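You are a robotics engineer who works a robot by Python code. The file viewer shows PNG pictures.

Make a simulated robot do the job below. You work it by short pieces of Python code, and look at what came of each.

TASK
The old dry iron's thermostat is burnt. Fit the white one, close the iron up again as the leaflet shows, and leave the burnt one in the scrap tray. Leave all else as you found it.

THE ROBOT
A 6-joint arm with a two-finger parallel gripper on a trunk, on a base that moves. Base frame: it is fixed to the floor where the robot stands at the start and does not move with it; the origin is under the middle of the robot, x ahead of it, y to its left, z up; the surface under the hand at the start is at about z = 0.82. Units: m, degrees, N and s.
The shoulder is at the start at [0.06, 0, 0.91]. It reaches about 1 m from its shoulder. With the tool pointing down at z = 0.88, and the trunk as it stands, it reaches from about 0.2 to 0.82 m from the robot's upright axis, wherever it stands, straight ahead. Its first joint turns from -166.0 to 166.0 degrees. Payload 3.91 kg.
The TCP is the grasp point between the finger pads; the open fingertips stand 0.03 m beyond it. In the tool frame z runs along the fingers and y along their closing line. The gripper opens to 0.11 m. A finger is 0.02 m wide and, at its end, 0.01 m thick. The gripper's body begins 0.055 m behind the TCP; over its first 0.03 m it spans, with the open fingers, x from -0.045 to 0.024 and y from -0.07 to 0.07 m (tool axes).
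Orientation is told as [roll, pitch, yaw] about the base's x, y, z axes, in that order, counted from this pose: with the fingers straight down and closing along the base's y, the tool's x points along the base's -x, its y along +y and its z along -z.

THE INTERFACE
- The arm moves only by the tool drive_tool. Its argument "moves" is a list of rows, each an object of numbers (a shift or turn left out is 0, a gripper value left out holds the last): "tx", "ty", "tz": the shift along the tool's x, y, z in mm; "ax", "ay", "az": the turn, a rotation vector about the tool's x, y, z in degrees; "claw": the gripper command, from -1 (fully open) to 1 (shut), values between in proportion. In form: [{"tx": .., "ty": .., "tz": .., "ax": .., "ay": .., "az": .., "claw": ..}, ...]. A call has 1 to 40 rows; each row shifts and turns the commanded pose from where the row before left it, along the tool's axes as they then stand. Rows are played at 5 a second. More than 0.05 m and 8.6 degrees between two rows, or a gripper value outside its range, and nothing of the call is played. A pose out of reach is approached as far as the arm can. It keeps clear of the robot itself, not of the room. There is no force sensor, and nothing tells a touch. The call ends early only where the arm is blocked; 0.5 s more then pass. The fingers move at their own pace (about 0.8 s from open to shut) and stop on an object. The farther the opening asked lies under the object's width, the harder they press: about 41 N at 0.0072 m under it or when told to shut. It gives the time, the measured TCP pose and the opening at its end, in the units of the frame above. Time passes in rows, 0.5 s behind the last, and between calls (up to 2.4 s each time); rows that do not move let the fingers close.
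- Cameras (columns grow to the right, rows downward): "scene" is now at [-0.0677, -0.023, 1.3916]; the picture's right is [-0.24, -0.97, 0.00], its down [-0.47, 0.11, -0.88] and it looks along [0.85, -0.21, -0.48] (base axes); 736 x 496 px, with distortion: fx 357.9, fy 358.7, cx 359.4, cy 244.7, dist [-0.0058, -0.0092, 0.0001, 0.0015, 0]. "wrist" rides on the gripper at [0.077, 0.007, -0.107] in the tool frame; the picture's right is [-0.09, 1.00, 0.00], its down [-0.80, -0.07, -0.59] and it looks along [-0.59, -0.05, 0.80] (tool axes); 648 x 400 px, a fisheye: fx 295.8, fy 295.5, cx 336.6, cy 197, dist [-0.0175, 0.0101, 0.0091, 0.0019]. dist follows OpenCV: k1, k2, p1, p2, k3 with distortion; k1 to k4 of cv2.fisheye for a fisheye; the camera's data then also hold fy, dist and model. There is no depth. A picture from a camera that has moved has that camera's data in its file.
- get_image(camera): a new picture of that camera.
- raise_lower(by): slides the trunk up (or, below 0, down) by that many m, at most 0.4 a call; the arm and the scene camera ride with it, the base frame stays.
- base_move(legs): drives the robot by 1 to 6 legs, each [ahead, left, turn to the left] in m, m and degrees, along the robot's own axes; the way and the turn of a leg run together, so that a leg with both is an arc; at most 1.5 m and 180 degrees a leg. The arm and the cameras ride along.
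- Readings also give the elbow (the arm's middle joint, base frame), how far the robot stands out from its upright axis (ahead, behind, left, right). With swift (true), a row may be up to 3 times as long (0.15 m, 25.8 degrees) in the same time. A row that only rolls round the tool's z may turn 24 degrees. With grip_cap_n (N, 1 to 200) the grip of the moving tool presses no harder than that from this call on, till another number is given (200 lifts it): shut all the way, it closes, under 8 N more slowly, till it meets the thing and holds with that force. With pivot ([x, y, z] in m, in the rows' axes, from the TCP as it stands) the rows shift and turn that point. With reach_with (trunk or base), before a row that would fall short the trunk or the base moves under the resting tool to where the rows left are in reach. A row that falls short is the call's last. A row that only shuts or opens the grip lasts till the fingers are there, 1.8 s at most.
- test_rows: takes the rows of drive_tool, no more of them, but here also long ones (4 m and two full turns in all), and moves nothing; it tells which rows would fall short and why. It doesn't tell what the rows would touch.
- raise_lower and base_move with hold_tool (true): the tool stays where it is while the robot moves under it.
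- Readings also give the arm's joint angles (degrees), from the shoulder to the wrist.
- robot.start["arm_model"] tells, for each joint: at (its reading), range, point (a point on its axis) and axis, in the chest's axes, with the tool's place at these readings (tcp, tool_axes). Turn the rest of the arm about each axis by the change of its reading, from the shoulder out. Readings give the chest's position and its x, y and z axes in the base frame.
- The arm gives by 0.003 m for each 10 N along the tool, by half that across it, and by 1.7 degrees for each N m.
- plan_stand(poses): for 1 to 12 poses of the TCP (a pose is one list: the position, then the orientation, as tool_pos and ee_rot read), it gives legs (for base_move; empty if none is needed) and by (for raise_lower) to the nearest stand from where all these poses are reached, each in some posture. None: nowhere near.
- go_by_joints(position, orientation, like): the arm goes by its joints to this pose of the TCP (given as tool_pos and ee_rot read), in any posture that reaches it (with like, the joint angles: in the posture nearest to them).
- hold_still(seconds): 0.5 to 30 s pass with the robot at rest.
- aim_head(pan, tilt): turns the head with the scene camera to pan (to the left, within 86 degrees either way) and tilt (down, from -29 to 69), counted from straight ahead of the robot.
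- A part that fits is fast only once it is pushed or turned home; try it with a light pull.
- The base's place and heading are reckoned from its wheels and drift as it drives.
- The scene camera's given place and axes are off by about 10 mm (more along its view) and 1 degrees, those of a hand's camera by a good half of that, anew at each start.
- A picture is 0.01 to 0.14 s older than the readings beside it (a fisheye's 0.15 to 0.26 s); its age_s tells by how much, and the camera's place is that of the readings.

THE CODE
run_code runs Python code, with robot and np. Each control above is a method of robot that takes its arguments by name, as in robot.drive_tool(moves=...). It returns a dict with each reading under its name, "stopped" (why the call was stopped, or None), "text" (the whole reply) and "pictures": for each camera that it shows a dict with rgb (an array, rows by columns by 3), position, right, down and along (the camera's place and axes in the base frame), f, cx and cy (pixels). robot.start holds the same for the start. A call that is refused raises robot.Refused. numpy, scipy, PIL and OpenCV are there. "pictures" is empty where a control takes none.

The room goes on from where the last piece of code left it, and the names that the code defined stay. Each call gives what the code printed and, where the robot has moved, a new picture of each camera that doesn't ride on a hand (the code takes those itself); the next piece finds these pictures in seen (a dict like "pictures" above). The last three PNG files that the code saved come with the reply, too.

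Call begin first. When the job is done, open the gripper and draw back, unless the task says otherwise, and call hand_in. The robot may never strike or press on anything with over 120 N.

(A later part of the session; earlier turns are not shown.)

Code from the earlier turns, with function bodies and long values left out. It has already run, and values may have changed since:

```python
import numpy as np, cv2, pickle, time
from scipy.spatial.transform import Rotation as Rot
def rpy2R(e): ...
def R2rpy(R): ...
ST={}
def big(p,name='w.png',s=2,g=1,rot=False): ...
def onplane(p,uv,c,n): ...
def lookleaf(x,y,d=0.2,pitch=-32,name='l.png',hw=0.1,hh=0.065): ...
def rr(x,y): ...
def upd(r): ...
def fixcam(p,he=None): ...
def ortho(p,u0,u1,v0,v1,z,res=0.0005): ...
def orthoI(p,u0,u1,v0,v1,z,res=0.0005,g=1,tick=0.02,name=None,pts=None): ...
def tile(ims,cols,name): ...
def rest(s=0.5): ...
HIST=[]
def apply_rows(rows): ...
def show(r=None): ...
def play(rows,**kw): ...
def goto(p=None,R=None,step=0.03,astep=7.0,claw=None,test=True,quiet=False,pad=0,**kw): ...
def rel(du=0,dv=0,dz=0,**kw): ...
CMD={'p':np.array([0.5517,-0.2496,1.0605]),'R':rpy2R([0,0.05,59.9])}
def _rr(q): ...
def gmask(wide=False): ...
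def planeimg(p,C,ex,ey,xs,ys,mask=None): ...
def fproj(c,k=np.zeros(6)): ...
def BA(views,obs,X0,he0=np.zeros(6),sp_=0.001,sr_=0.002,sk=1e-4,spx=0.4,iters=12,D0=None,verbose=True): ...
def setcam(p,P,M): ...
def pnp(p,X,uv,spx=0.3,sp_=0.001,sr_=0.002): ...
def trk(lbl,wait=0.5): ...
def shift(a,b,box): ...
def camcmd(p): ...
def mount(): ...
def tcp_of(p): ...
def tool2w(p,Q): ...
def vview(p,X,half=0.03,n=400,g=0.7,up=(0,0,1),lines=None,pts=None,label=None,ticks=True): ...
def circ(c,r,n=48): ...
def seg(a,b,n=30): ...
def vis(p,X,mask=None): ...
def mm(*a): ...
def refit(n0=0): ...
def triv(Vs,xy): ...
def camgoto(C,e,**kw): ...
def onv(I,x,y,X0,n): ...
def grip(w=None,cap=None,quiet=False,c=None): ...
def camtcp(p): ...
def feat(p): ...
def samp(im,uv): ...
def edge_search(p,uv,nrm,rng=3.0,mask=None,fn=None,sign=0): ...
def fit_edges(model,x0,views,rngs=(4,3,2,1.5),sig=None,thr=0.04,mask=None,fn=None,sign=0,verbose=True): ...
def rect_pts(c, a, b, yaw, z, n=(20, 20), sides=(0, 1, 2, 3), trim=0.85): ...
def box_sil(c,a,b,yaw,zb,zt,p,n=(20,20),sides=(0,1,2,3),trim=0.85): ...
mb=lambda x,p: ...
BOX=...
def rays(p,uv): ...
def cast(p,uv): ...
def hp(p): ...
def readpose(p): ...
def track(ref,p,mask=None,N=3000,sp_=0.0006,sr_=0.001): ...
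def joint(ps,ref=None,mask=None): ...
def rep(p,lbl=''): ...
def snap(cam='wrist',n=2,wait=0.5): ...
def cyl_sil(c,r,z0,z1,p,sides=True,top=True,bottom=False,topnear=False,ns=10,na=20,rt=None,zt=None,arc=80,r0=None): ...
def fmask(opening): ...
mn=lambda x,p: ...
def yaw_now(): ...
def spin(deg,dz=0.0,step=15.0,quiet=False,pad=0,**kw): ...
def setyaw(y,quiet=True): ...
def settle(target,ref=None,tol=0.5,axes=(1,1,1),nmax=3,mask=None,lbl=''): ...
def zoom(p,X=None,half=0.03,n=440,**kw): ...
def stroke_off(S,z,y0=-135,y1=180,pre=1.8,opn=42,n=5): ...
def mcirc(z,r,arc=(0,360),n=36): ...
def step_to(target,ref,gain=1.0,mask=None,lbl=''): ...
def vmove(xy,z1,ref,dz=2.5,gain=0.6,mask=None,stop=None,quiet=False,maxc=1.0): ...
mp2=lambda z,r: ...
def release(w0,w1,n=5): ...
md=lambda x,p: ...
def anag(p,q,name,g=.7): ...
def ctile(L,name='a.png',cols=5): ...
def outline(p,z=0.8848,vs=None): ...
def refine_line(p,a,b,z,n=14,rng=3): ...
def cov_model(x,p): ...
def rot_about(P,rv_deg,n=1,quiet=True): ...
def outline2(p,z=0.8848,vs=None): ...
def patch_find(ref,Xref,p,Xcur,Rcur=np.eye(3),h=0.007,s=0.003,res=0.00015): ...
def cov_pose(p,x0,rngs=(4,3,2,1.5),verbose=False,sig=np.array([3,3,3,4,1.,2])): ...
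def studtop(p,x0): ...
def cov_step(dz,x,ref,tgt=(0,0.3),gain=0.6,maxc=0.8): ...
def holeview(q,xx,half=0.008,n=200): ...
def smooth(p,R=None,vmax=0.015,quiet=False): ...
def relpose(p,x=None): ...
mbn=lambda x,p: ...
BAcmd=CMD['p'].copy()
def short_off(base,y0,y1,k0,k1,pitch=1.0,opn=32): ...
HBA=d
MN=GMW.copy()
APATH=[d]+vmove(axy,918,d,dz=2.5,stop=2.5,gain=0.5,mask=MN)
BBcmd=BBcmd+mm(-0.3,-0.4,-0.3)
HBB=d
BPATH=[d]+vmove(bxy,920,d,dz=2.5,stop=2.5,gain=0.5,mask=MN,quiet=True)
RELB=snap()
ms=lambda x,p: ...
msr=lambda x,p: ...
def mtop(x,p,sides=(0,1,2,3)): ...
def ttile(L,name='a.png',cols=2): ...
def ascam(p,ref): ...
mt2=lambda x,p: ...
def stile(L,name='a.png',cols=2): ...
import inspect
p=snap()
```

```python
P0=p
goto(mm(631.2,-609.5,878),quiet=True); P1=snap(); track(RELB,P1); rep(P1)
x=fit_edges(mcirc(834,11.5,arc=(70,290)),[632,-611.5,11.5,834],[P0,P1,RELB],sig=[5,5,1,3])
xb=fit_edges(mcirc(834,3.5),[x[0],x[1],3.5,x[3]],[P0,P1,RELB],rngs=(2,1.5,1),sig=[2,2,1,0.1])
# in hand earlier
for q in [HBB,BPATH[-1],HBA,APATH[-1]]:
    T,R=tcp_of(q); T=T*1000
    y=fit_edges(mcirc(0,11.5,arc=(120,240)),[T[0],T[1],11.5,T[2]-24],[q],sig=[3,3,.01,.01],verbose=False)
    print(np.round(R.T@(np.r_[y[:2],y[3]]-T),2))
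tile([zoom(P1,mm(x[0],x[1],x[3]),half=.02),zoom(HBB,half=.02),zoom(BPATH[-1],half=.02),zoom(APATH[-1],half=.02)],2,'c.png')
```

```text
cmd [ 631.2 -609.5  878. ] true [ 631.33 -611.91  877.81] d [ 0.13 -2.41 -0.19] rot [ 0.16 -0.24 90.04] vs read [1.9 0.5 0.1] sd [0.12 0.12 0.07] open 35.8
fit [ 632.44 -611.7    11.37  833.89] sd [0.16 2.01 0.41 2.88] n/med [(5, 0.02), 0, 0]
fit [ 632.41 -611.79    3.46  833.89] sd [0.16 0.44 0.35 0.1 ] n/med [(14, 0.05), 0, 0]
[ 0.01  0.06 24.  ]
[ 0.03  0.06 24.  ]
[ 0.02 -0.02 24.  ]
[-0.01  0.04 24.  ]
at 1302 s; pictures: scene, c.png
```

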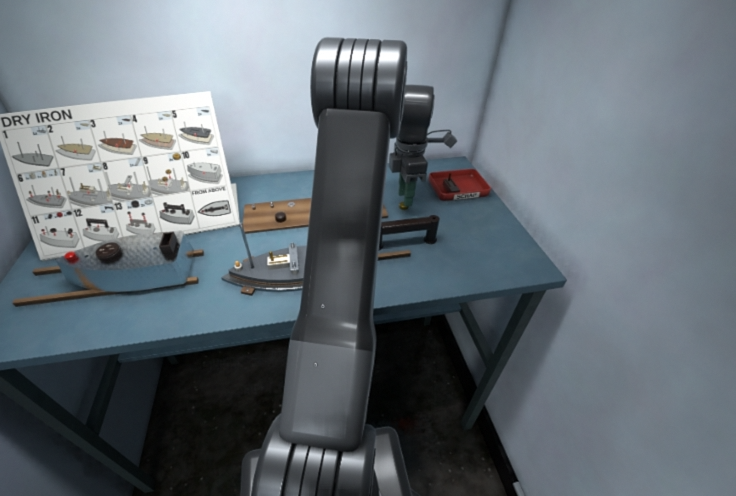

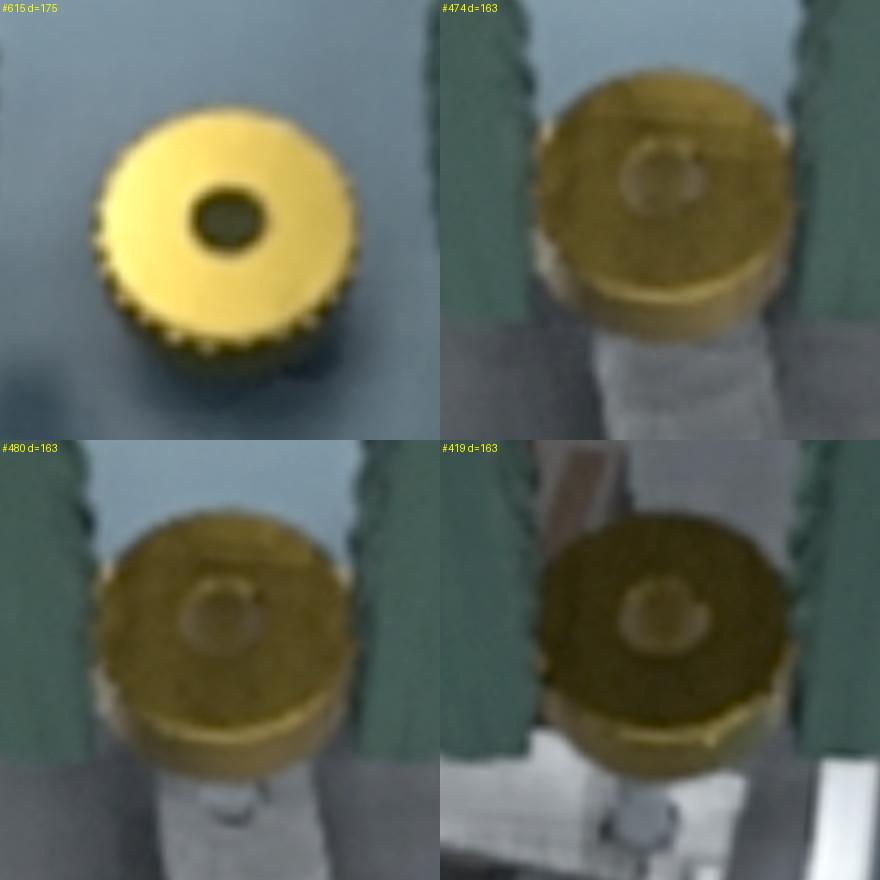

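```python
p=step_to(mm(632.4,-611.8,868),RELB)
p=step_to(mm(632.4,-611.8,860),RELB)
p=step_to(mm(632.4,-611.8,857.3),RELB)
PB=p
tile([zoom(p,half=.02),zoom(HBB,half=.02)],2,'c.png')
```

```text
cmd [ 632.3 -609.4  868.2] true [ 633.23 -611.41  869.17] d [ 0.96 -2.02  0.98] rot [ 0.13 -0.15 89.98] vs read [ 1.5 -0.2  0.1] sd [0.12 0.13 0.08] open 35.8
 cmd [ 631.4 -609.8  859. ] true [ 632.55 -611.06  858.56] d [ 1.11 -1.28 -0.45] rot [ 0.06 -0.2  89.96] vs read [ 1.   0.2 -0.4] sd [0.13 0.14 0.11] open 35.8
 cmd [ 631.3 -610.5  857.8] true [ 632.51 -611.34  857.59] d [ 1.22 -0.82 -0.16] rot [ 0.08 -0.21 89.99] vs read [ 1.2 -0.   0.3] sd [0.12 0.14 0.1 ] open 35.8
at 1306 s; pictures: scene, c.png
```

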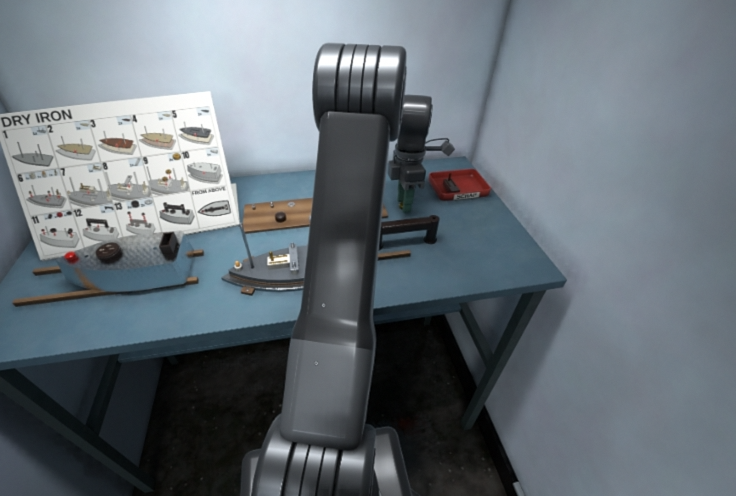

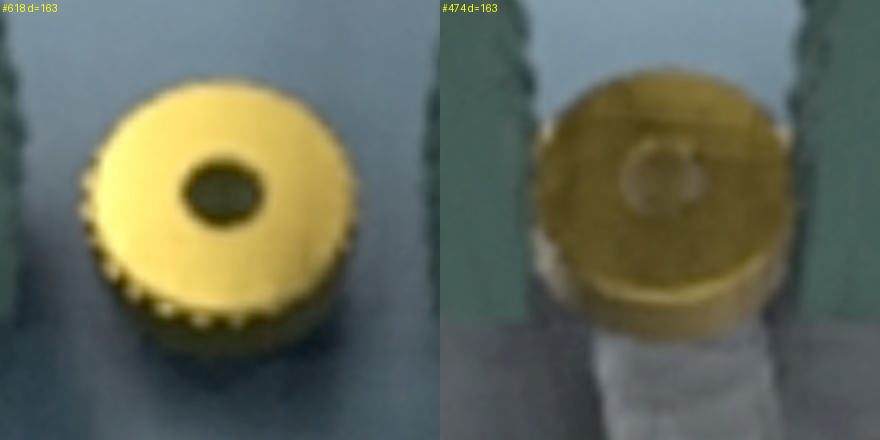

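```python
p=step_to(mm(632.5,-611.85,857.2),RELB)
grip(25,quiet=True); grip(0); a=snap(); track(RELB,a,MN); rep(a,'gripped')
rel(dz=12,step=0.004); b=snap(); track(RELB,b,MN); rep(b,'lifted')
NB0=b
tile([zoom(p,half=.02),zoom(a,half=.02),zoom(b,half=.02),zoom(HBB,half=.02)],2,'c.png')
```

```text
cmd [ 631.3 -611.   857.4] true [ 632.49 -611.33  857.6 ] d [ 1.21 -0.3   0.23] rot [ 0.07 -0.22 90.  ] vs read [ 1.2 -0.   0.2] sd [0.13 0.14 0.11] open 35.8
t 1307.8 cmd [ 631.3 -611.   857.4] [ 0.  0. 90.] err [0.2 0.  0.8] [0.3 0.1 0. ] open 22.0 q7 -109.8 
gripped cmd [ 631.3 -611.   857.4] true [ 632.62 -611.1   857.66] d [ 1.34 -0.06  0.29] rot [ 0.22 -0.31 89.97] vs read [ 1.4  0.9 -0.1] sd [0.15 0.14 0.09] open 22.0
t 1309.2 cmd [ 631.3 -611.   869.4] [ 0.  0. 90.] err [1.1 0.6 1.3] [0.3 0.1 0. ] open 22.0 q7 -109.8 
lifted cmd [ 631.3 -611.   869.4] true [ 633.29 -611.36  869.1 ] d [ 2.01 -0.33 -0.27] rot [ 0.22 -0.24 89.98] vs read [ 0.9 -0.1 -1. ] sd [0.15 0.13 0.07] open 22.0
at 1310 s; pictures: scene, c.png
```

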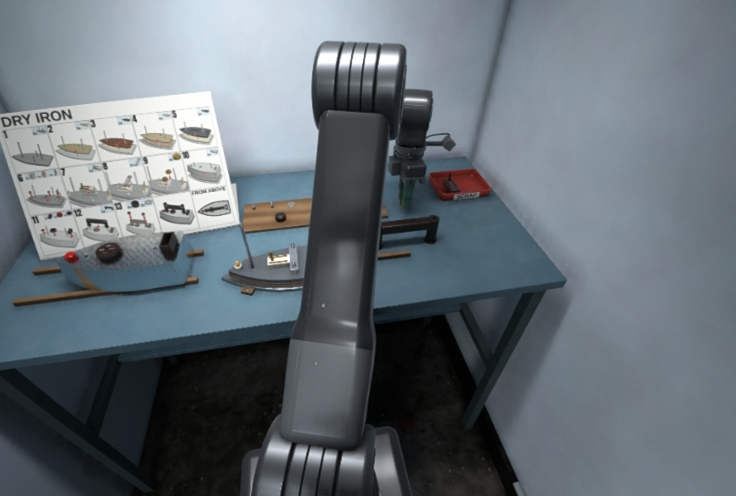

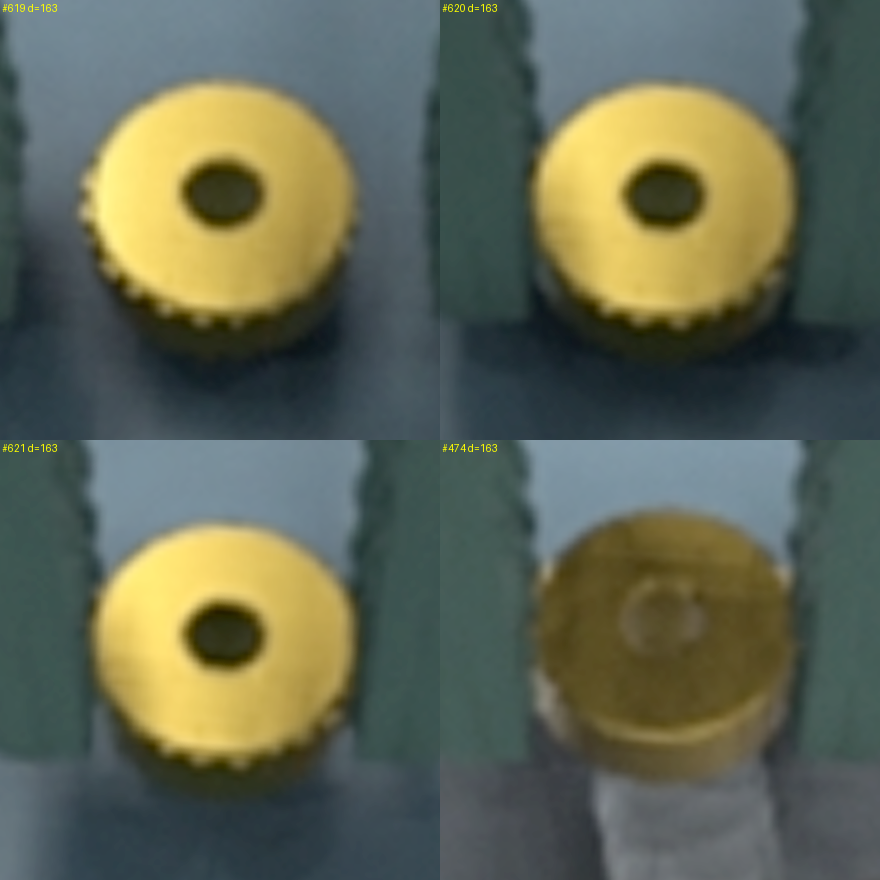

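```python
del BOX['bnB']
def inhand(q,zt,r=3.5,arc=(0,360)):
    T,R=tcp_of(q); T=T*1000; c=T+R@np.array([0,0,zt])
    y=fit_edges(mcirc(0,r,arc=arc),[c[0],c[1],r,c[2]],[q],rngs=(3,2,1.5),sig=[3,3,.3,.01],mask=np.ones(q['rgb'].shape[:2],np.uint8)*255,verbose=True)
    return R.T@(np.r_[y[:2],y[3]]-T)
try: print(inhand(NB0,23.8))
except Exception as e: print('ERR',e)
smooth(mm(631.3,-611,1015),vmax=0.03,quiet=True)
smooth(mm(434.2,-328,1015),vmax=0.04,quiet=True)
setyaw(171.6)
smooth(mm(434.2,-328,975),vmax=0.015)
p=snap(); track(BPATH[-1],p,MN); rep(p); big(p,'w.png',rot=True,g=.7)
```

```text
fit [ 633.57 -612.16    3.55  845.3 ] sd [0.07 0.07 0.05 0.01] n/med [(36, 0.1)]
[ 0.8999 -0.367  23.7948]
t 1317.7 cmd [ 434.2 -328.   975. ] [  0.    0.  171.6] err [ 1.5 -0.9  2.2] [-0.2 -0.2 -0.4] open 22.0 q7 -160.2 
 cmd [ 434.2 -328.   975. ] true [ 435.18 -329.    976.42] d [ 0.98 -1.    1.42] rot [  0.14   0.11 171.31] vs read [ 0.1  0.5 -0.4] sd [0.21 0.22 0.07] open 22.0
at 1318 s; pictures: scene, w.png
```

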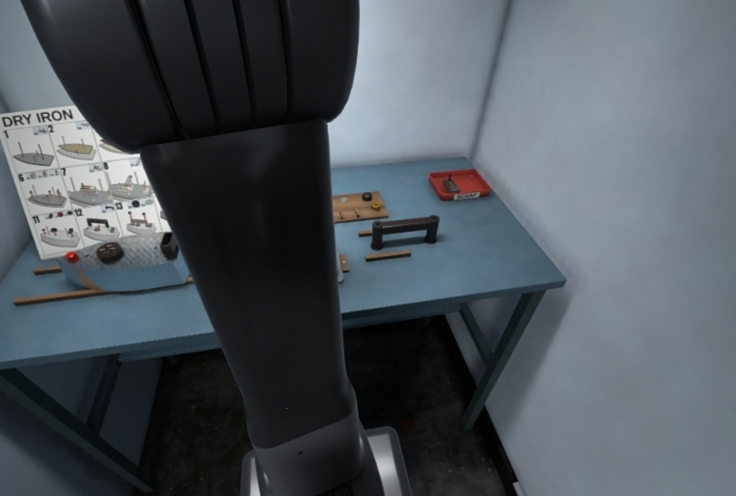

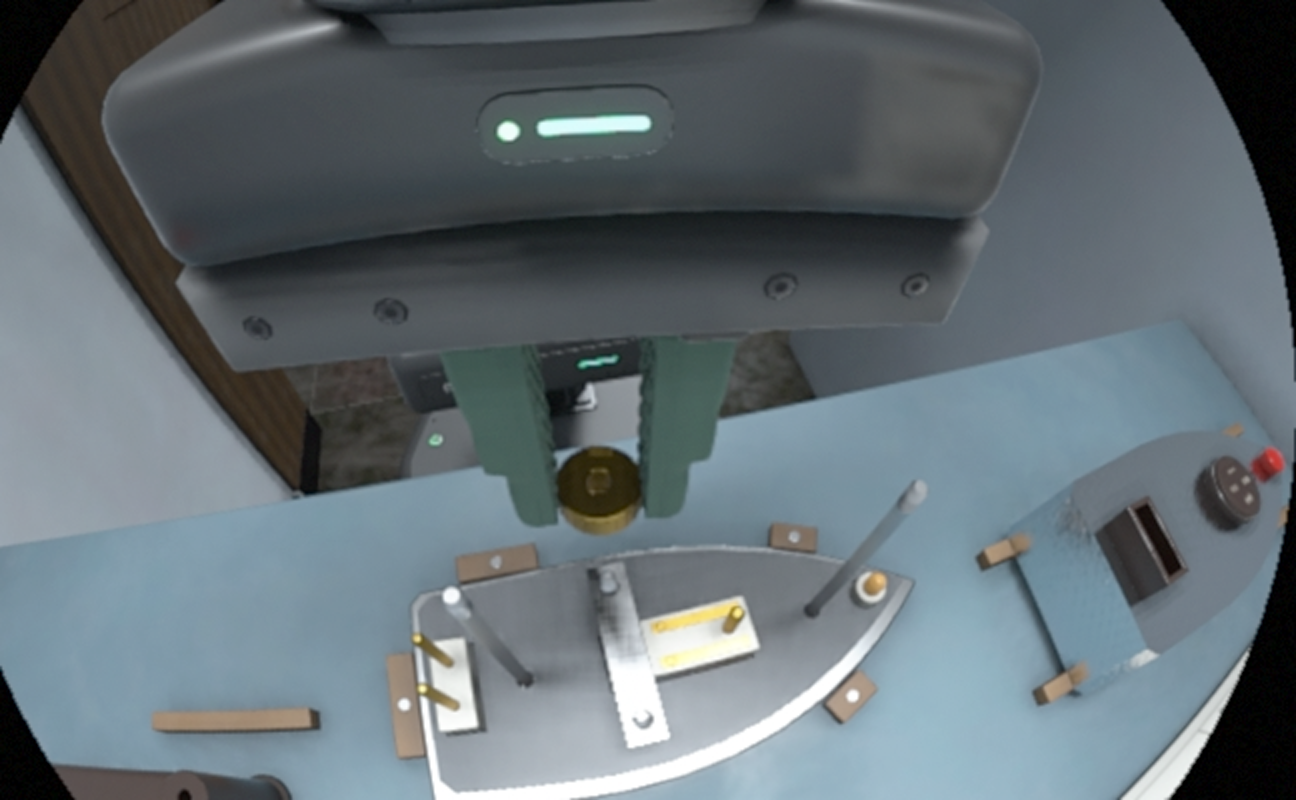

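```python
VB=[p]
smooth(mm(433.2,-327.8,945),vmax=0.008,quiet=True); p=snap(); track(BPATH[-1],p,MN); rep(p); VB.append(p)
smooth(mm(433.2,-327.8,930),vmax=0.006,quiet=True); p=snap(); track(BPATH[-1],p,MN); rep(p); VB.append(p)
ALL=np.ones(p['rgb'].shape[:2],np.uint8)*255
S=mm(434.7,-328.5,873.5)
SA=mm(490.6,-329,873.5)
tile([vview(q,S,half=.012,n=330) for q in VB+[BPATH[-1]]]+[vview(q,SA,half=.012,n=330) for q in VB+[BPATH[-1]]],4,'c.png')
big(p,'w.png',rot=True,g=.7)
```

```text
cmd [ 433.2 -327.8  945. ] true [ 434.67 -329.12  945.98] d [ 1.47 -1.32  0.98] rot [  0.09   0.07 171.31] vs read [-0.1  0.1  0.1] sd [0.15 0.15 0.05] open 22.0
 cmd [ 433.2 -327.8  930. ] true [ 433.86 -328.8   930.59] d [ 0.66 -1.    0.59] rot [  0.08   0.08 171.32] vs read [ 0.2 -0.9 -0.6] sd [0.09 0.09 0.03] open 22.0
at 1322 s; pictures: scene, c.png, w.png
```

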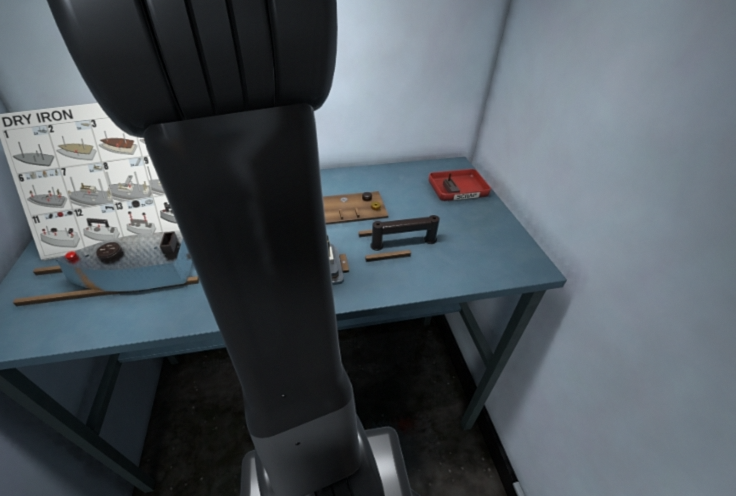

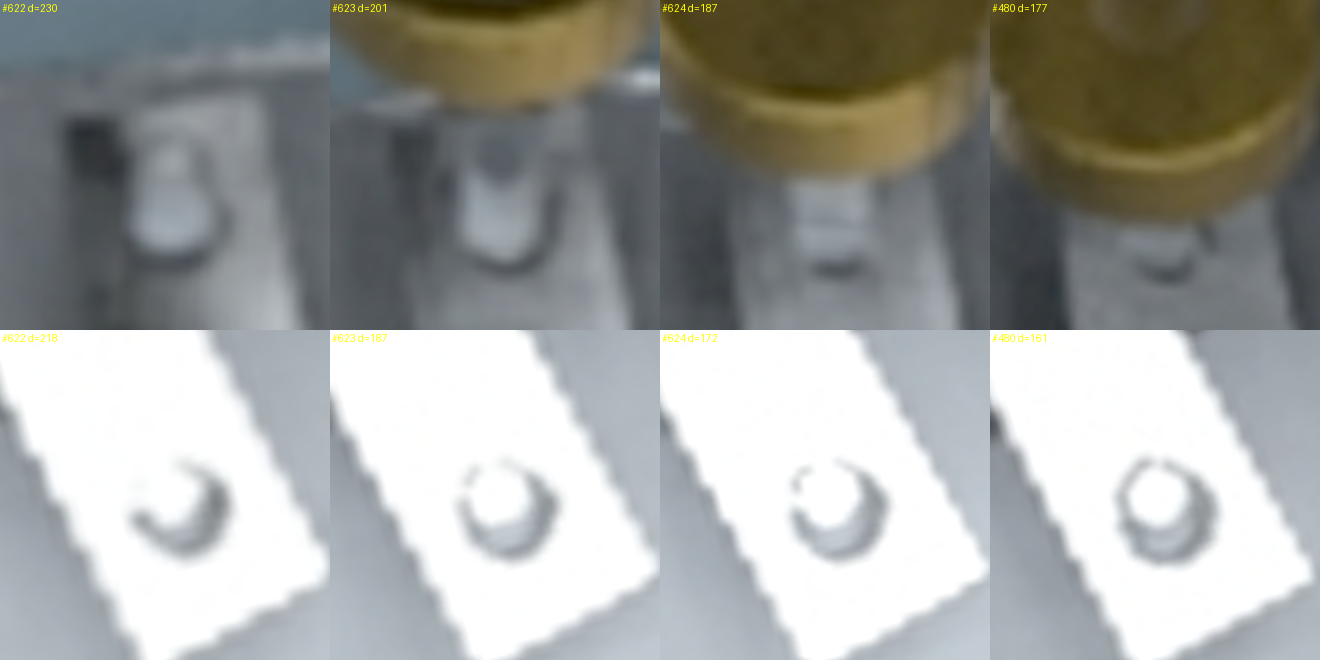

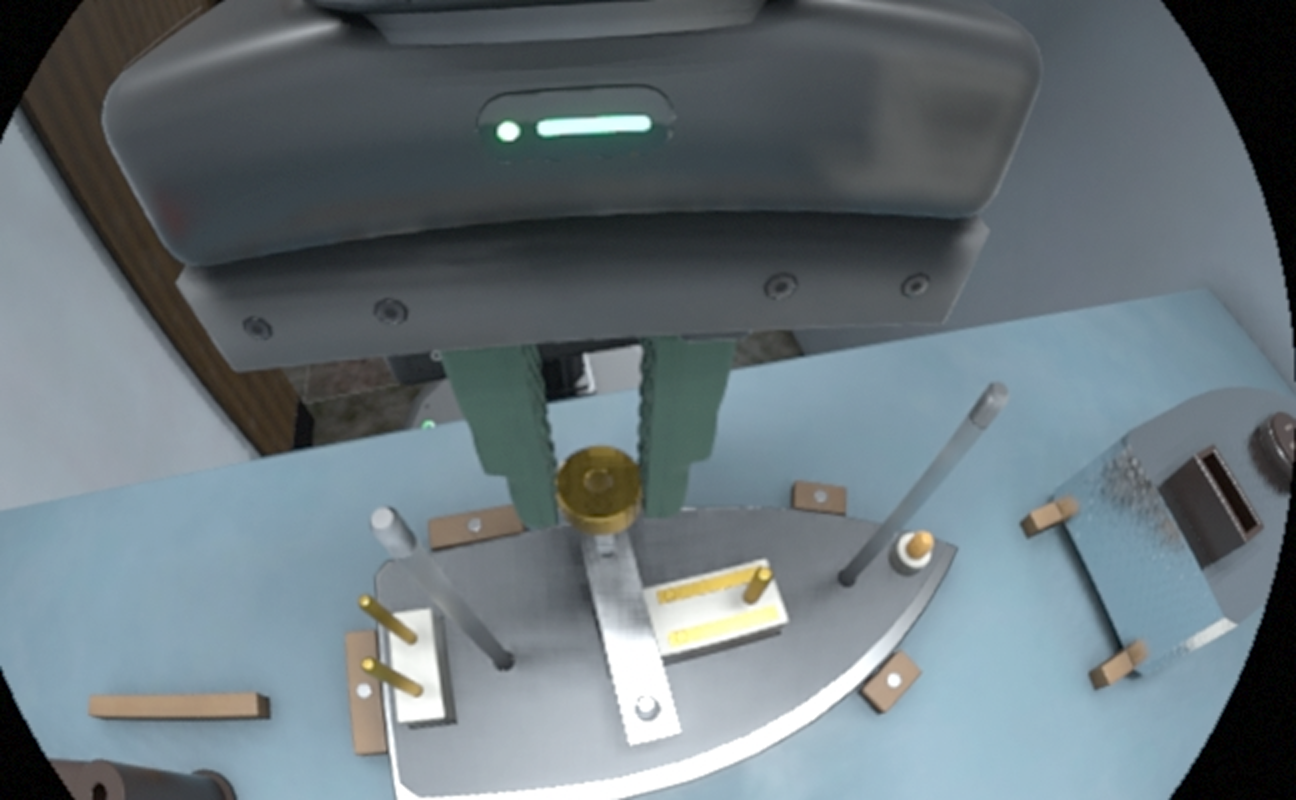

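```python
REFB=p
ps=vmove((433.65,-328.5),914,REFB,dz=4,mask=MN)
ps2=vmove((433.65,-328.5),898.5,REFB,dz=1.4,mask=MN,stop=1.5,gain=.5)
tile([zoom(q,half=.02,n=330) for q in [ps[-1]]+ps2[-7:]],4,'c.png')
```

```text
cmd z 926.7 true [ 434.41 -328.71  928.17] d [ 1.3 -1.1  1.5] lag 0.9 rot [  0.1   0.  171.3] open 22.0
cmd z 923.4 true [ 433.93 -328.36  923.8 ] d [ 1.3 -0.9  0.4] lag -0.2 rot [  0.1   0.1 171.3] open 22.0
cmd z 920.0 true [ 433.44 -328.14  920.34] d [ 1.  -0.6  0.3] lag -0.3 rot [  0.1   0.1 171.3] open 22.0
cmd z 916.7 true [ 433.82 -328.96  916.91] d [ 1.2 -1.2  0.2] lag -0.4 rot [  0.1   0.1 171.3] open 22.0
cmd z 913.4 true [ 433.97 -328.5   914.87] d [ 1.5 -1.   1.5] lag 0.9 rot [  0.1   0.1 171.3] open 22.0
cmd z 912.0 true [ 434.46 -328.56  913.32] d [ 2.2 -1.   1.3] lag -0.2 rot [  0.1   0.1 171.3] open 22.0
cmd z 910.7 true [ 433.81 -328.84  911.53] d [ 1.9 -1.3  0.9] lag -0.6 rot [  0.    0.1 171.3] open 22.0
cmd z 909.3 true [ 433.59 -328.5   909.34] d [ 1.8 -1.2  0. ] lag -1.4 rot [  0.1   0.2 171.3] open 22.0
cmd z 908.0 true [ 433.7  -328.29  908.01] d [ 1.8 -1.   0.1] lag -1.4 rot [  0.1   0.2 171.3] open 22.0
cmd z 906.6 true [ 433.7  -328.65  906.66] d [ 1.9 -1.2  0.1] lag -1.4 rot [ -0.    0.2 171.3] open 22.0
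cmd z 905.2 true [ 433.86 -328.4   905.03] d [ 2.1 -1.  -0.2] lag -1.7 rot [  0.1   0.2 171.3] open 22.0
cmd z 903.9 true [ 434.02 -328.35  903.7 ] d [ 2.3 -0.9 -0.2] lag -1.6 rot [  0.1   0.4 171.3] open 22.0
cmd z 902.5 true [ 434.   -328.4   903.66] d [ 2.5 -0.9  1.2] lag -0.3 rot [  0.    0.4 171.4] open 22.0
cmd z 901.1 true [ 434.02 -328.42  903.66] d [ 2.7 -0.9  2.5] lag 1.1 rot [  0.1   0.4 171.4] open 22.0
cmd z 899.8 true [ 434.02 -328.48  903.64] d [ 2.9 -0.9  3.9] lag 2.4 rot [ -0.    0.4 171.4] open 22.0
lag: stop
at 1337 s; pictures: scene, c.png
```

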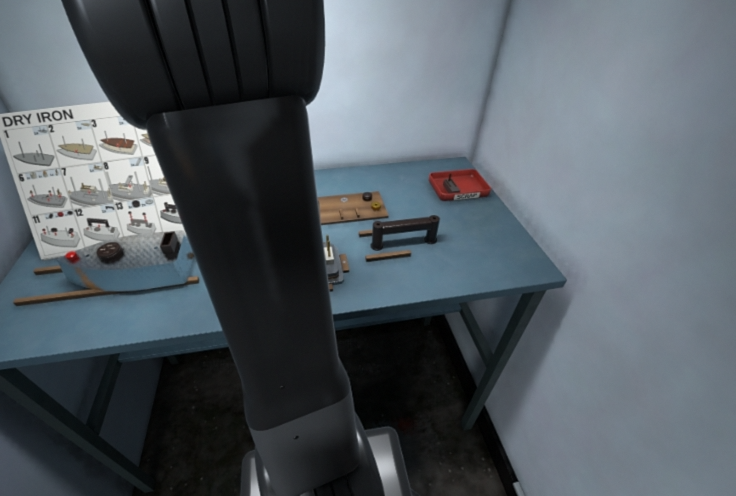

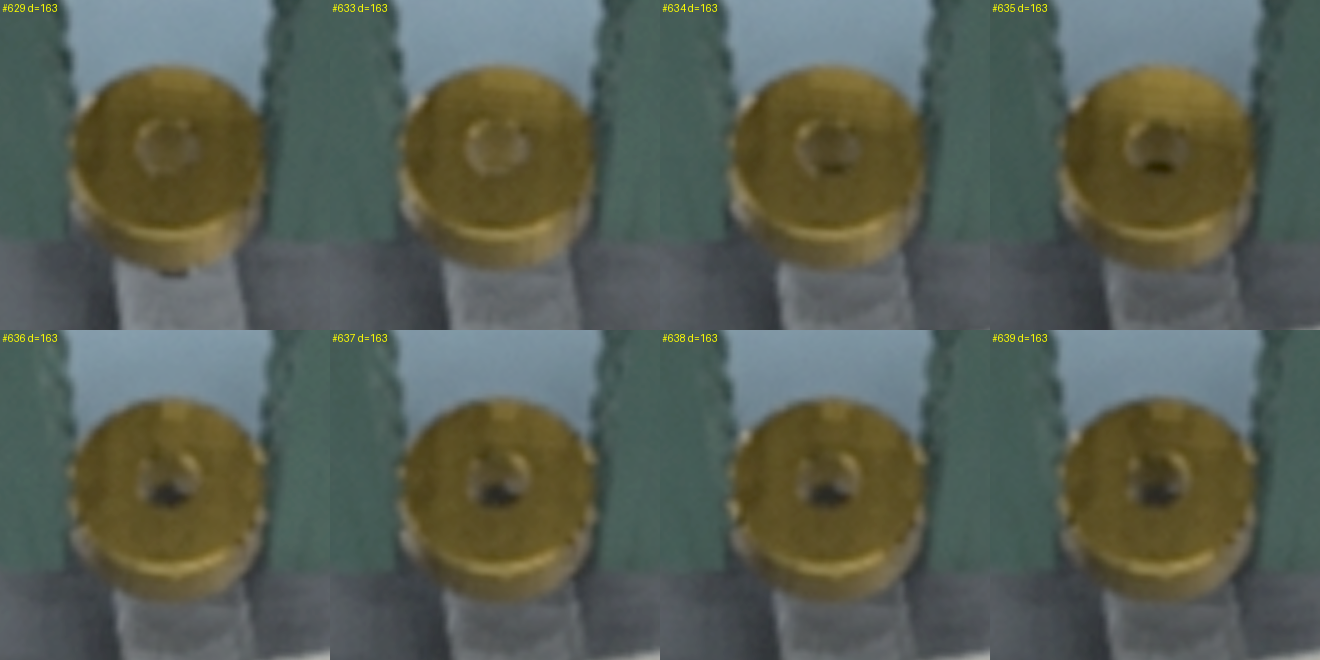

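```python
SB=np.array([433.6,-327.4])
off=np.array([0.9,-0.37,0])
def tcp_for(S,yaw,z,off):
    o=rpy2R((0,0,yaw))@off; return mm(S[0]-o[0],S[1]-o[1],z)
goto(tcp_for(SB,171.6,901.3,off),quiet=True); p=snap(n=1); track(REFB,p,MN); rep(p,'eased')
for y in [147.6,123.6,99.6,75.6]:
    goto(tcp_for(SB,y,901.3-(171.6-y)/360,off),(0,0,y),quiet=True); show()
c=snap(n=1); rel(dz=4.3,quiet=True); d=snap(n=1); track(c,d,MN); print('follows',(tcp_of(d)[0]-tcp_of(c)[0])*1000); rep(c); rep(d)
tile([zoom(q,half=.02,n=330) for q in [p,c,d]],3,'c.png'); big(d,'w.png',rot=True,g=.7)
```

```text
eased cmd [ 432.7 -327.6  901.3] true [ 434.14 -328.37  903.71] d [ 1.49 -0.74  2.41] rot [  0.     0.27 171.38] vs read [-0.1 -0.4  0. ] sd [0.1  0.12 0.04] open 22.0
t 1338.7 cmd [ 432.6 -327.2  901.2] [  0.    0.  147.6] err [1.3 0.  1.8] [-0.1 -0.1  0. ] open 22.0 q7 -136.2 
t 1339.8 cmd [ 432.8 -326.9  901.2] [ -0.    0.  123.6] err [ 1.2 -0.2  1.7] [-0.  -0.1  0.1] open 22.0 q7 -112.2 
t 1340.8 cmd [ 433.1 -326.6  901.1] [ 0.  -0.  99.6] err [ 1.6 -0.5  2.5] [-0.3 -0.2  0.5] open 22.0 q7 -88.5 
t 1342.0 cmd [ 433.5 -326.4  901. ] [ 0.   0.  75.6] err [ 1.5 -0.7  2.6] [ 0.  -0.2 -0.1] open 22.0 q7 -64.2 
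follows [0.0169 0.0219 0.035 ]
 cmd [ 433.5 -326.4  901. ] true [ 434.28 -327.28  903.59] d [ 0.82 -0.84  2.56] rot [-0.27 -0.06 75.51] vs read [0. 0. 0.] sd [0. 0. 0.] open 22.0
 cmd [ 433.5 -326.4  905.3] true [ 434.3  -327.25  903.63] d [ 0.84 -0.82 -1.71] rot [-0.28 -0.04 75.49] vs read [-0.  -0.  -0.1] sd [0.03 0.04 0.02] open 22.0
at 1343 s; pictures: scene, c.png, w.png
```

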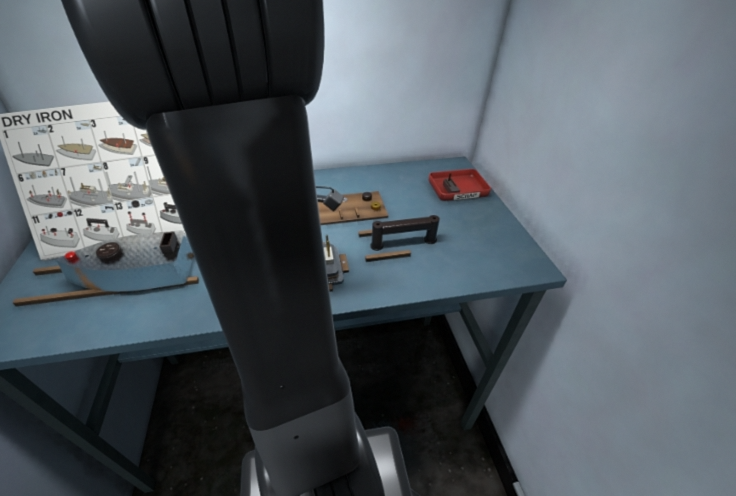

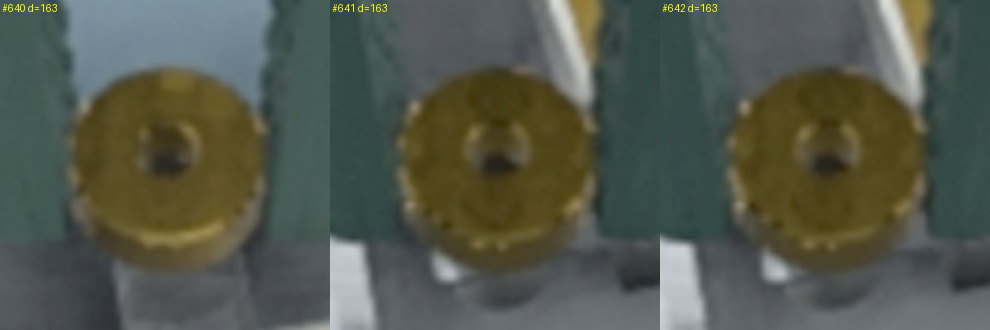

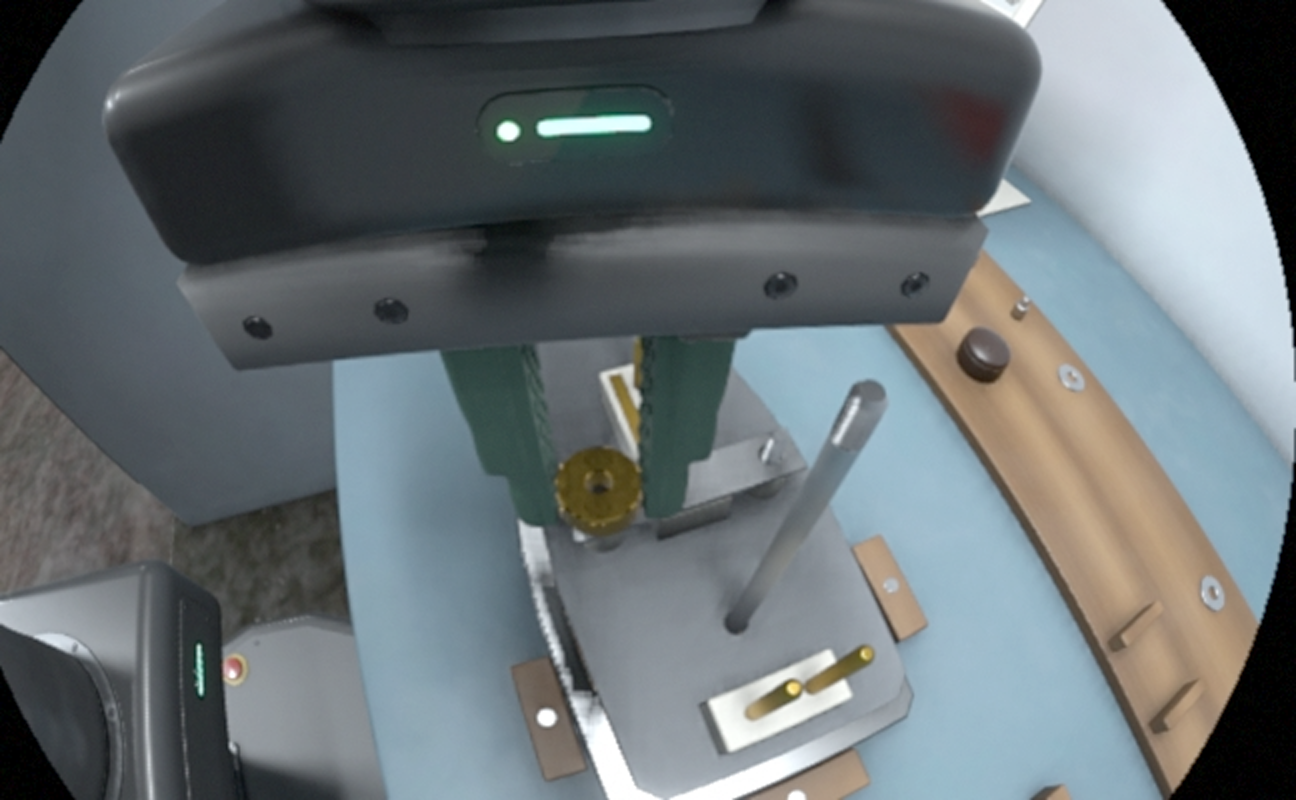

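```python
def yawerr():
    return np.degrees(Rot.from_matrix(CMD['R'].T@ST['R']).as_rotvec())[2]
def short_on(S,z0,y1,y0,k0,k1,opn=32,nsub=1,lim=0.9,pic=False):
    """strokes k0..k1-1; clockwise from y1 down to y0; gripper is open at entry and at exit"""
    out=[]
    for k in range(k0,k1):
        z=z0-k*(y1-y0)/360
        setyaw(y1); goto(mm(S[0],S[1],z),quiet=True); grip(0,quiet=True); o=ST['open']; e=[yawerr()]; za=ST['p'][2]
        if pic: out.append(snap(n=1))
        tight=False
        for i in range(nsub):
            spin(-(y1-y0)/nsub,dz=-(y1-y0)/360/nsub,step=20 if nsub==1 else 10,quiet=True,pad=1); e.append(yawerr())
            if pic: out.append(snap(n=1))
            if abs(e[-1])>lim: tight=True; break
        print(k,'open %.1f'%(o*1000),'yaw lag',np.round(e,2),'err',np.round((ST['p']-CMD['p'])*1000,1),'z %.1f'%(ST['p'][2]*1000))
        if tight: return True,k,out
        grip(opn,quiet=True)
    return False,k,out
rel(dz=-2.5,quiet=True); grip(32,quiet=True)
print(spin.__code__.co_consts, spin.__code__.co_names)
r=short_on((433.6,-327.5),902.2,171.6,75.6,1,3); show()
p=snap(); big(p,'w.png',rot=True,g=.7)
```

```text
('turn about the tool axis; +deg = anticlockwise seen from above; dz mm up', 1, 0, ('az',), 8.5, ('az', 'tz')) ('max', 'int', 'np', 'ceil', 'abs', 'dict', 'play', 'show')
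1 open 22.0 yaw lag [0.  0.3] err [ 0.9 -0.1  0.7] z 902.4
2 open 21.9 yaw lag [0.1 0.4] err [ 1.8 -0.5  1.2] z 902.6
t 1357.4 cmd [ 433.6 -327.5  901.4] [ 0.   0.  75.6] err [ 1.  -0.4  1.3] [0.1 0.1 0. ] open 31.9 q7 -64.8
at 1358 s; pictures: scene, w.png
```

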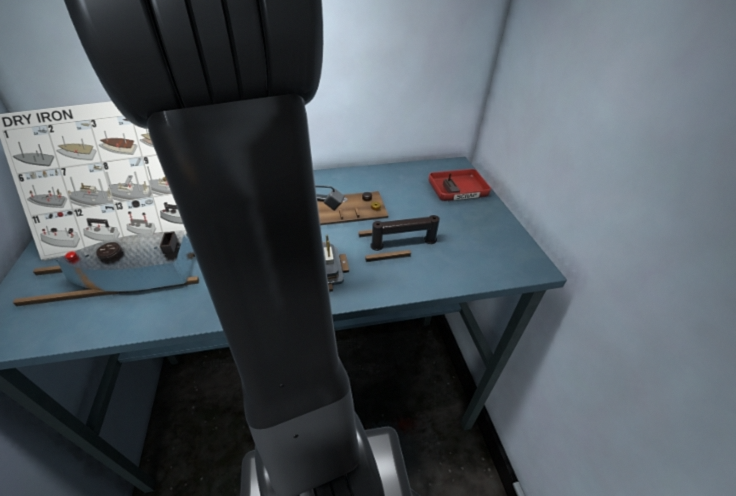

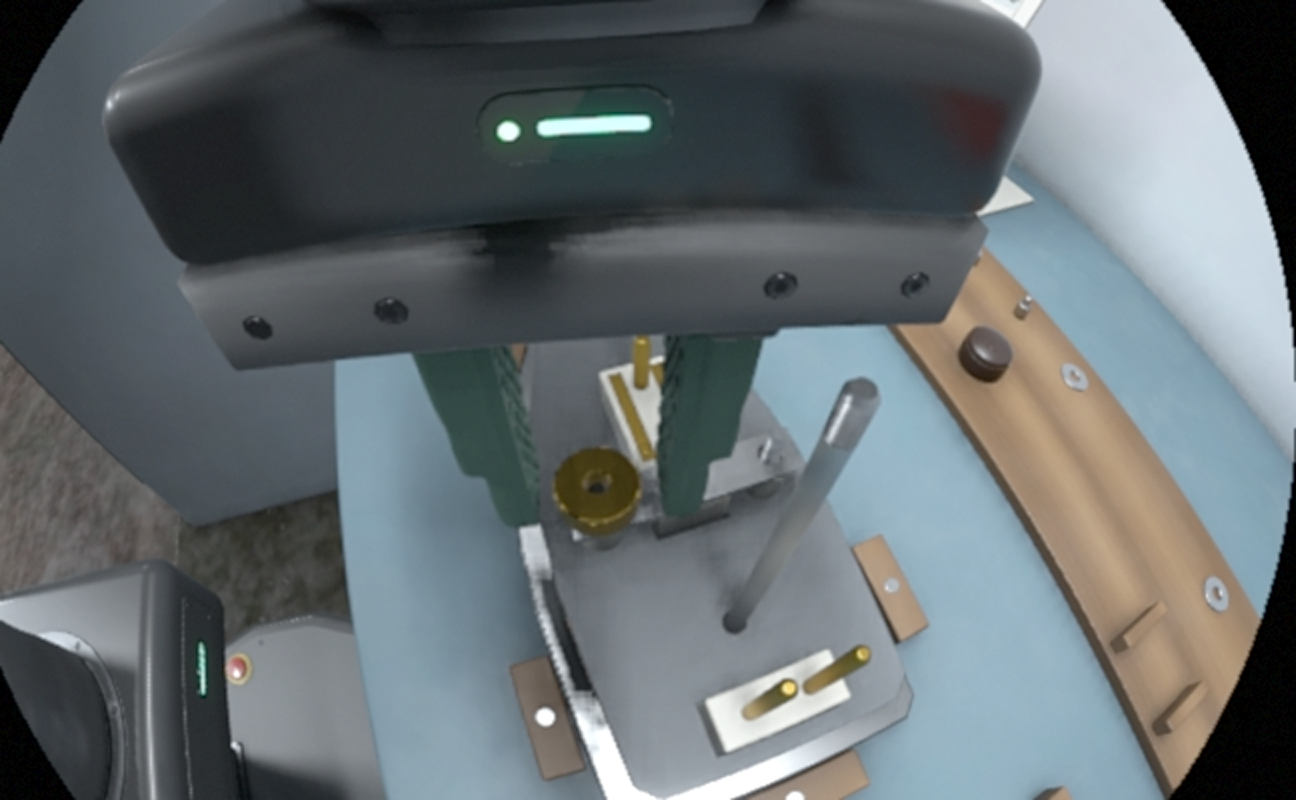

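```python
PB3=p
r=short_on((433.6,-327.5),902.2,171.6,75.6,3,13); show()
p=snap(); track(PB3,p,MN); rep(p); rep(PB3)
tile([vview(q,mm(434.9,-328,876),half=.02,n=440) for q in [PB3,p]],2,'c.png')
```

```text
3 open 22.4 yaw lag [0.2 0.3] err [ 0.9 -0.3  2. ] z 903.1
4 open 22.4 yaw lag [0.  0.4] err [1.  0.  1.7] z 902.6
5 open 22.1 yaw lag [-0.   0.2] err [ 0.8 -1.2  1.6] z 902.2
6 open 21.6 yaw lag [-0.1  0. ] err [-0.1 -0.1  1.7] z 902.0
7 open 22.2 yaw lag [-0.   0.3] err [-1.7 -0.5  1.5] z 901.6
8 open 22.3 yaw lag [-0. -0.] err [1.1 1.8 2.4] z 902.2
9 open 22.3 yaw lag [0.2 0.1] err [1.9 0.8 3. ] z 902.5
10 open 22.1 yaw lag [0.2 0.1] err [-1.  -0.2  2.2] z 901.5
11 open 22.1 yaw lag [-0.   0.1] err [ 1.1 -0.1  2.1] z 901.1
12 open 22.0 yaw lag [-0.2  0.1] err [ 0.5 -0.4  4.8] z 903.5
t 1420.1 cmd [ 433.6 -327.5  898.7] [ 0.   0.  75.6] err [0.9 0.4 3.9] [ 0.1 -0.  -0.2] open 31.8 q7 -64.1 
 cmd [ 433.6 -327.5  898.7] true [ 433.76 -328.19  902.56] d [ 0.16 -0.69  3.83] rot [-0.08 -0.06 75.3 ] vs read [-1.  -0.4 -0.2] sd [0.05 0.06 0.03] open 31.8
 cmd [ 433.6 -327.5  901.4] true [ 434.39 -328.27  903.12] d [ 0.79 -0.77  1.72] rot [ 0.16 -0.09 75.72] vs read [0. 0. 0.] sd [0. 0. 0.] open 31.9
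at 1421 s; pictures: scene, c.png
```

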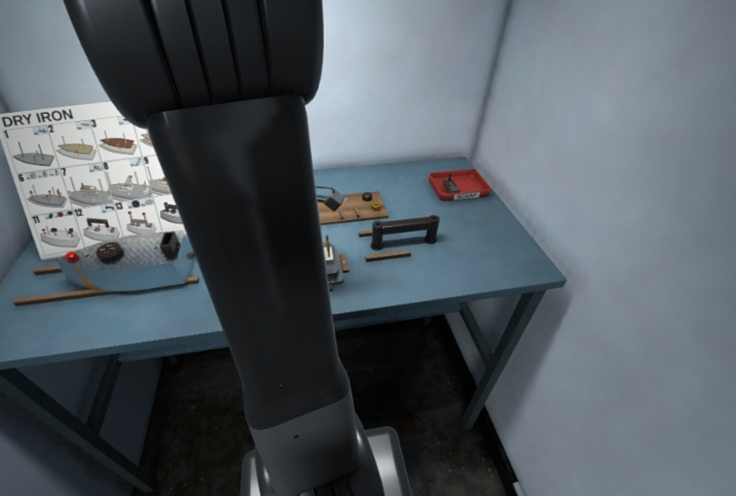

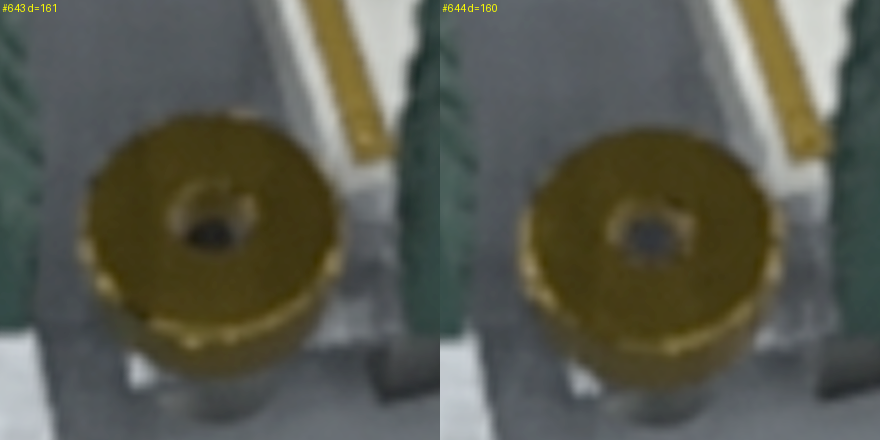

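```python
PB13=p
for dz in [4,-4,-2,-2]:
    rel(dz=dz,quiet=True); q=snap(n=1); track(PB13,q,MN); rep(q)
print(ST['r']['text'] if 'r' in ST else ST.keys())
big(q,'w.png',rot=True,g=.7)
```

```text
cmd [ 433.6 -327.5  902.7] true [ 432.92 -327.97  906.04] d [-0.68 -0.47  3.31] rot [-0.1  -0.07 75.34] vs read [-0.9 -0.2 -0.4] sd [0.06 0.07 0.04] open 31.8
 cmd [ 433.6 -327.5  898.7] true [ 433.5  -327.89  901.72] d [-0.1  -0.39  2.99] rot [-0.08 -0.08 75.34] vs read [-0.8 -0.1  0. ] sd [0.05 0.06 0.03] open 31.8
 cmd [ 433.6 -327.5  896.7] true [ 433.03 -327.54  900.36] d [-0.57 -0.04  3.63] rot [-0.07 -0.05 75.33] vs read [-0.6 -0.3 -0.1] sd [0.06 0.06 0.04] open 31.8
 cmd [ 433.6 -327.5  894.7] true [ 433.78 -327.9   898.33] d [ 0.18 -0.4   3.6 ] rot [-0.05 -0.03 75.33] vs read [-0.1 -1.   0.4] sd [0.06 0.06 0.04] open 31.8
time: 1424.7
tool_pos: [0.5425, -0.0281, 0.8981]
ee_rot: [-0.1, -0.1, 109.4]
opening: 0.0318
joint angles: [-12.4, 18.9, 0.0, 102.3, 0.1, 58.7, -64.2]
elbow: [0.296, -0.1838, 1.3343]
trunk travel left (down, up): [-0.325, 0.215]
robot x, y, heading: [0.1855, -0.2787, 32.8]
stands out: [0.5, 0.28, 0.28, 0.28]
chest position: [0.1825, -0.2801, 0.9106]
chest axes: [[0.8402, 0.5423, -0.0006], [-0.5423, 0.8402, -0.0001], [0.0004, 0.0004, 1.0]]
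head pan, tilt: [-9.9, 42.0]
at 1425 s; pictures: scene, w.png
```

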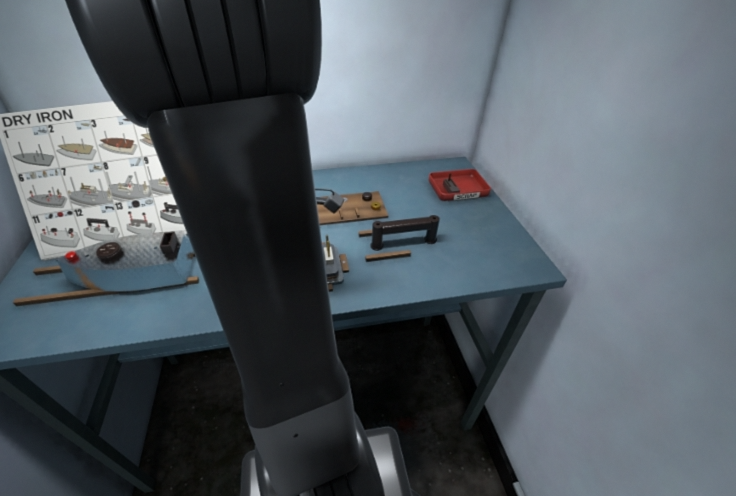

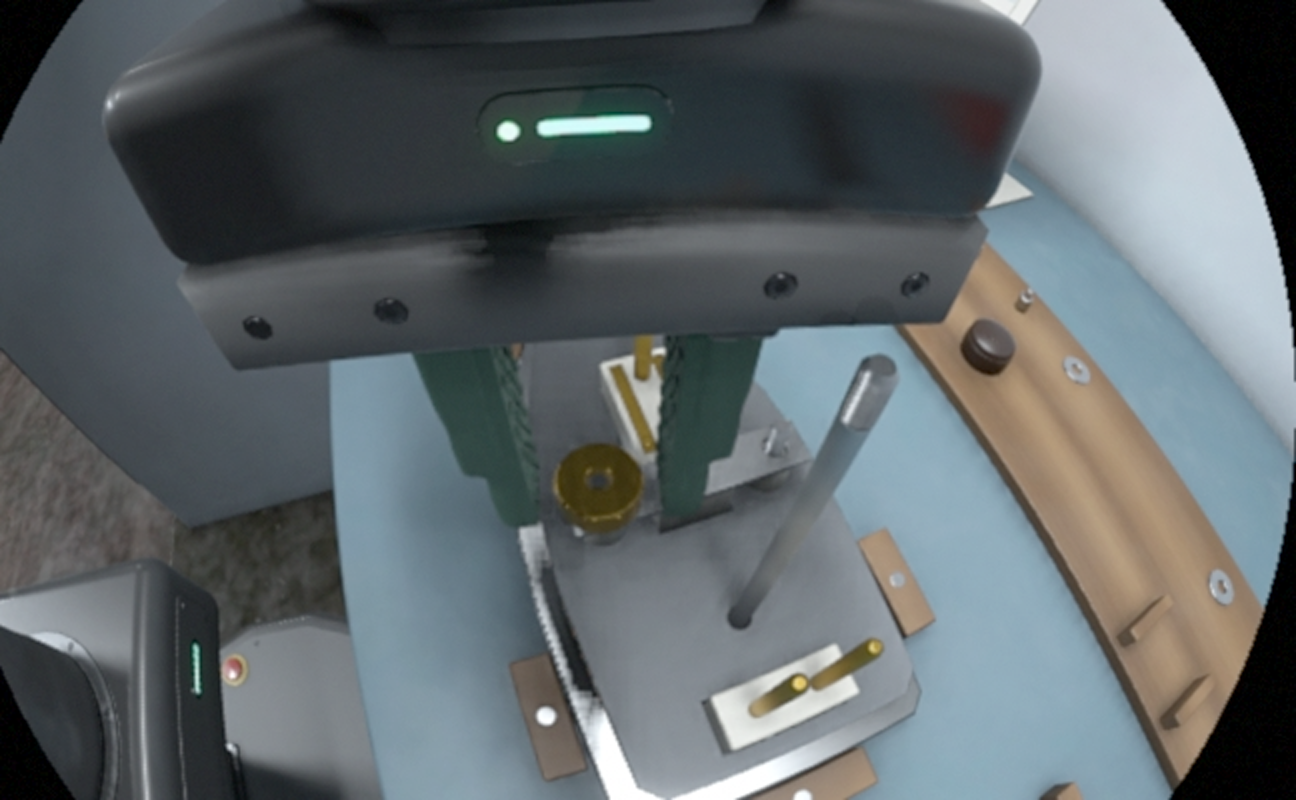

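```python
HIST[:]=HIST[-4:]; refit(); show()
r=short_on((434.4,-328.0),902.6,171.6,75.6,13,14,nsub=2); show()
r=short_on((434.4,-328.0),902.6,171.6,75.6,14,15,nsub=6,pic=True); show()
tile([zoom(q,half=.02,n=330) for q in r[2]],4,'c.png')
```

```text
refit n 4 rot [ 0.0843 -0.0734 -0.2   ] shift [0.8189 0.4654 3.2917]
t 1424.7 cmd [ 434.4 -327.   898. ] [-0.1 -0.1 75.4] err [-0.4  0.4  0.1] [-0. -0. -0.] open 31.8 q7 -64.2 
13 open 22.0 yaw lag [ 0.1  0.  -0.1] err [-0.7  0.3 -0.3] z 898.6
t 1431.3 cmd [ 434.4 -328.   898.9] [-0.1 -0.1 75.6] err [ 0.3 -0.8 -0.3] [0.1 0.  0.1] open 32.3 q7 -64.9 
14 open 22.2 yaw lag [-0.1 -0.1 -0.2 -0.4 -0.2 -0.4 -0.5] err [-0.5 -0.6  0.6] z 899.2
t 1442.3 cmd [ 434.4 -328.   898.6] [-0.1 -0.1 75.6] err [ 0.9 -0.9  0.7] [-0.3  0.1  0.3] open 32.2 q7 -64.9
at 1442 s; pictures: scene, c.png
```

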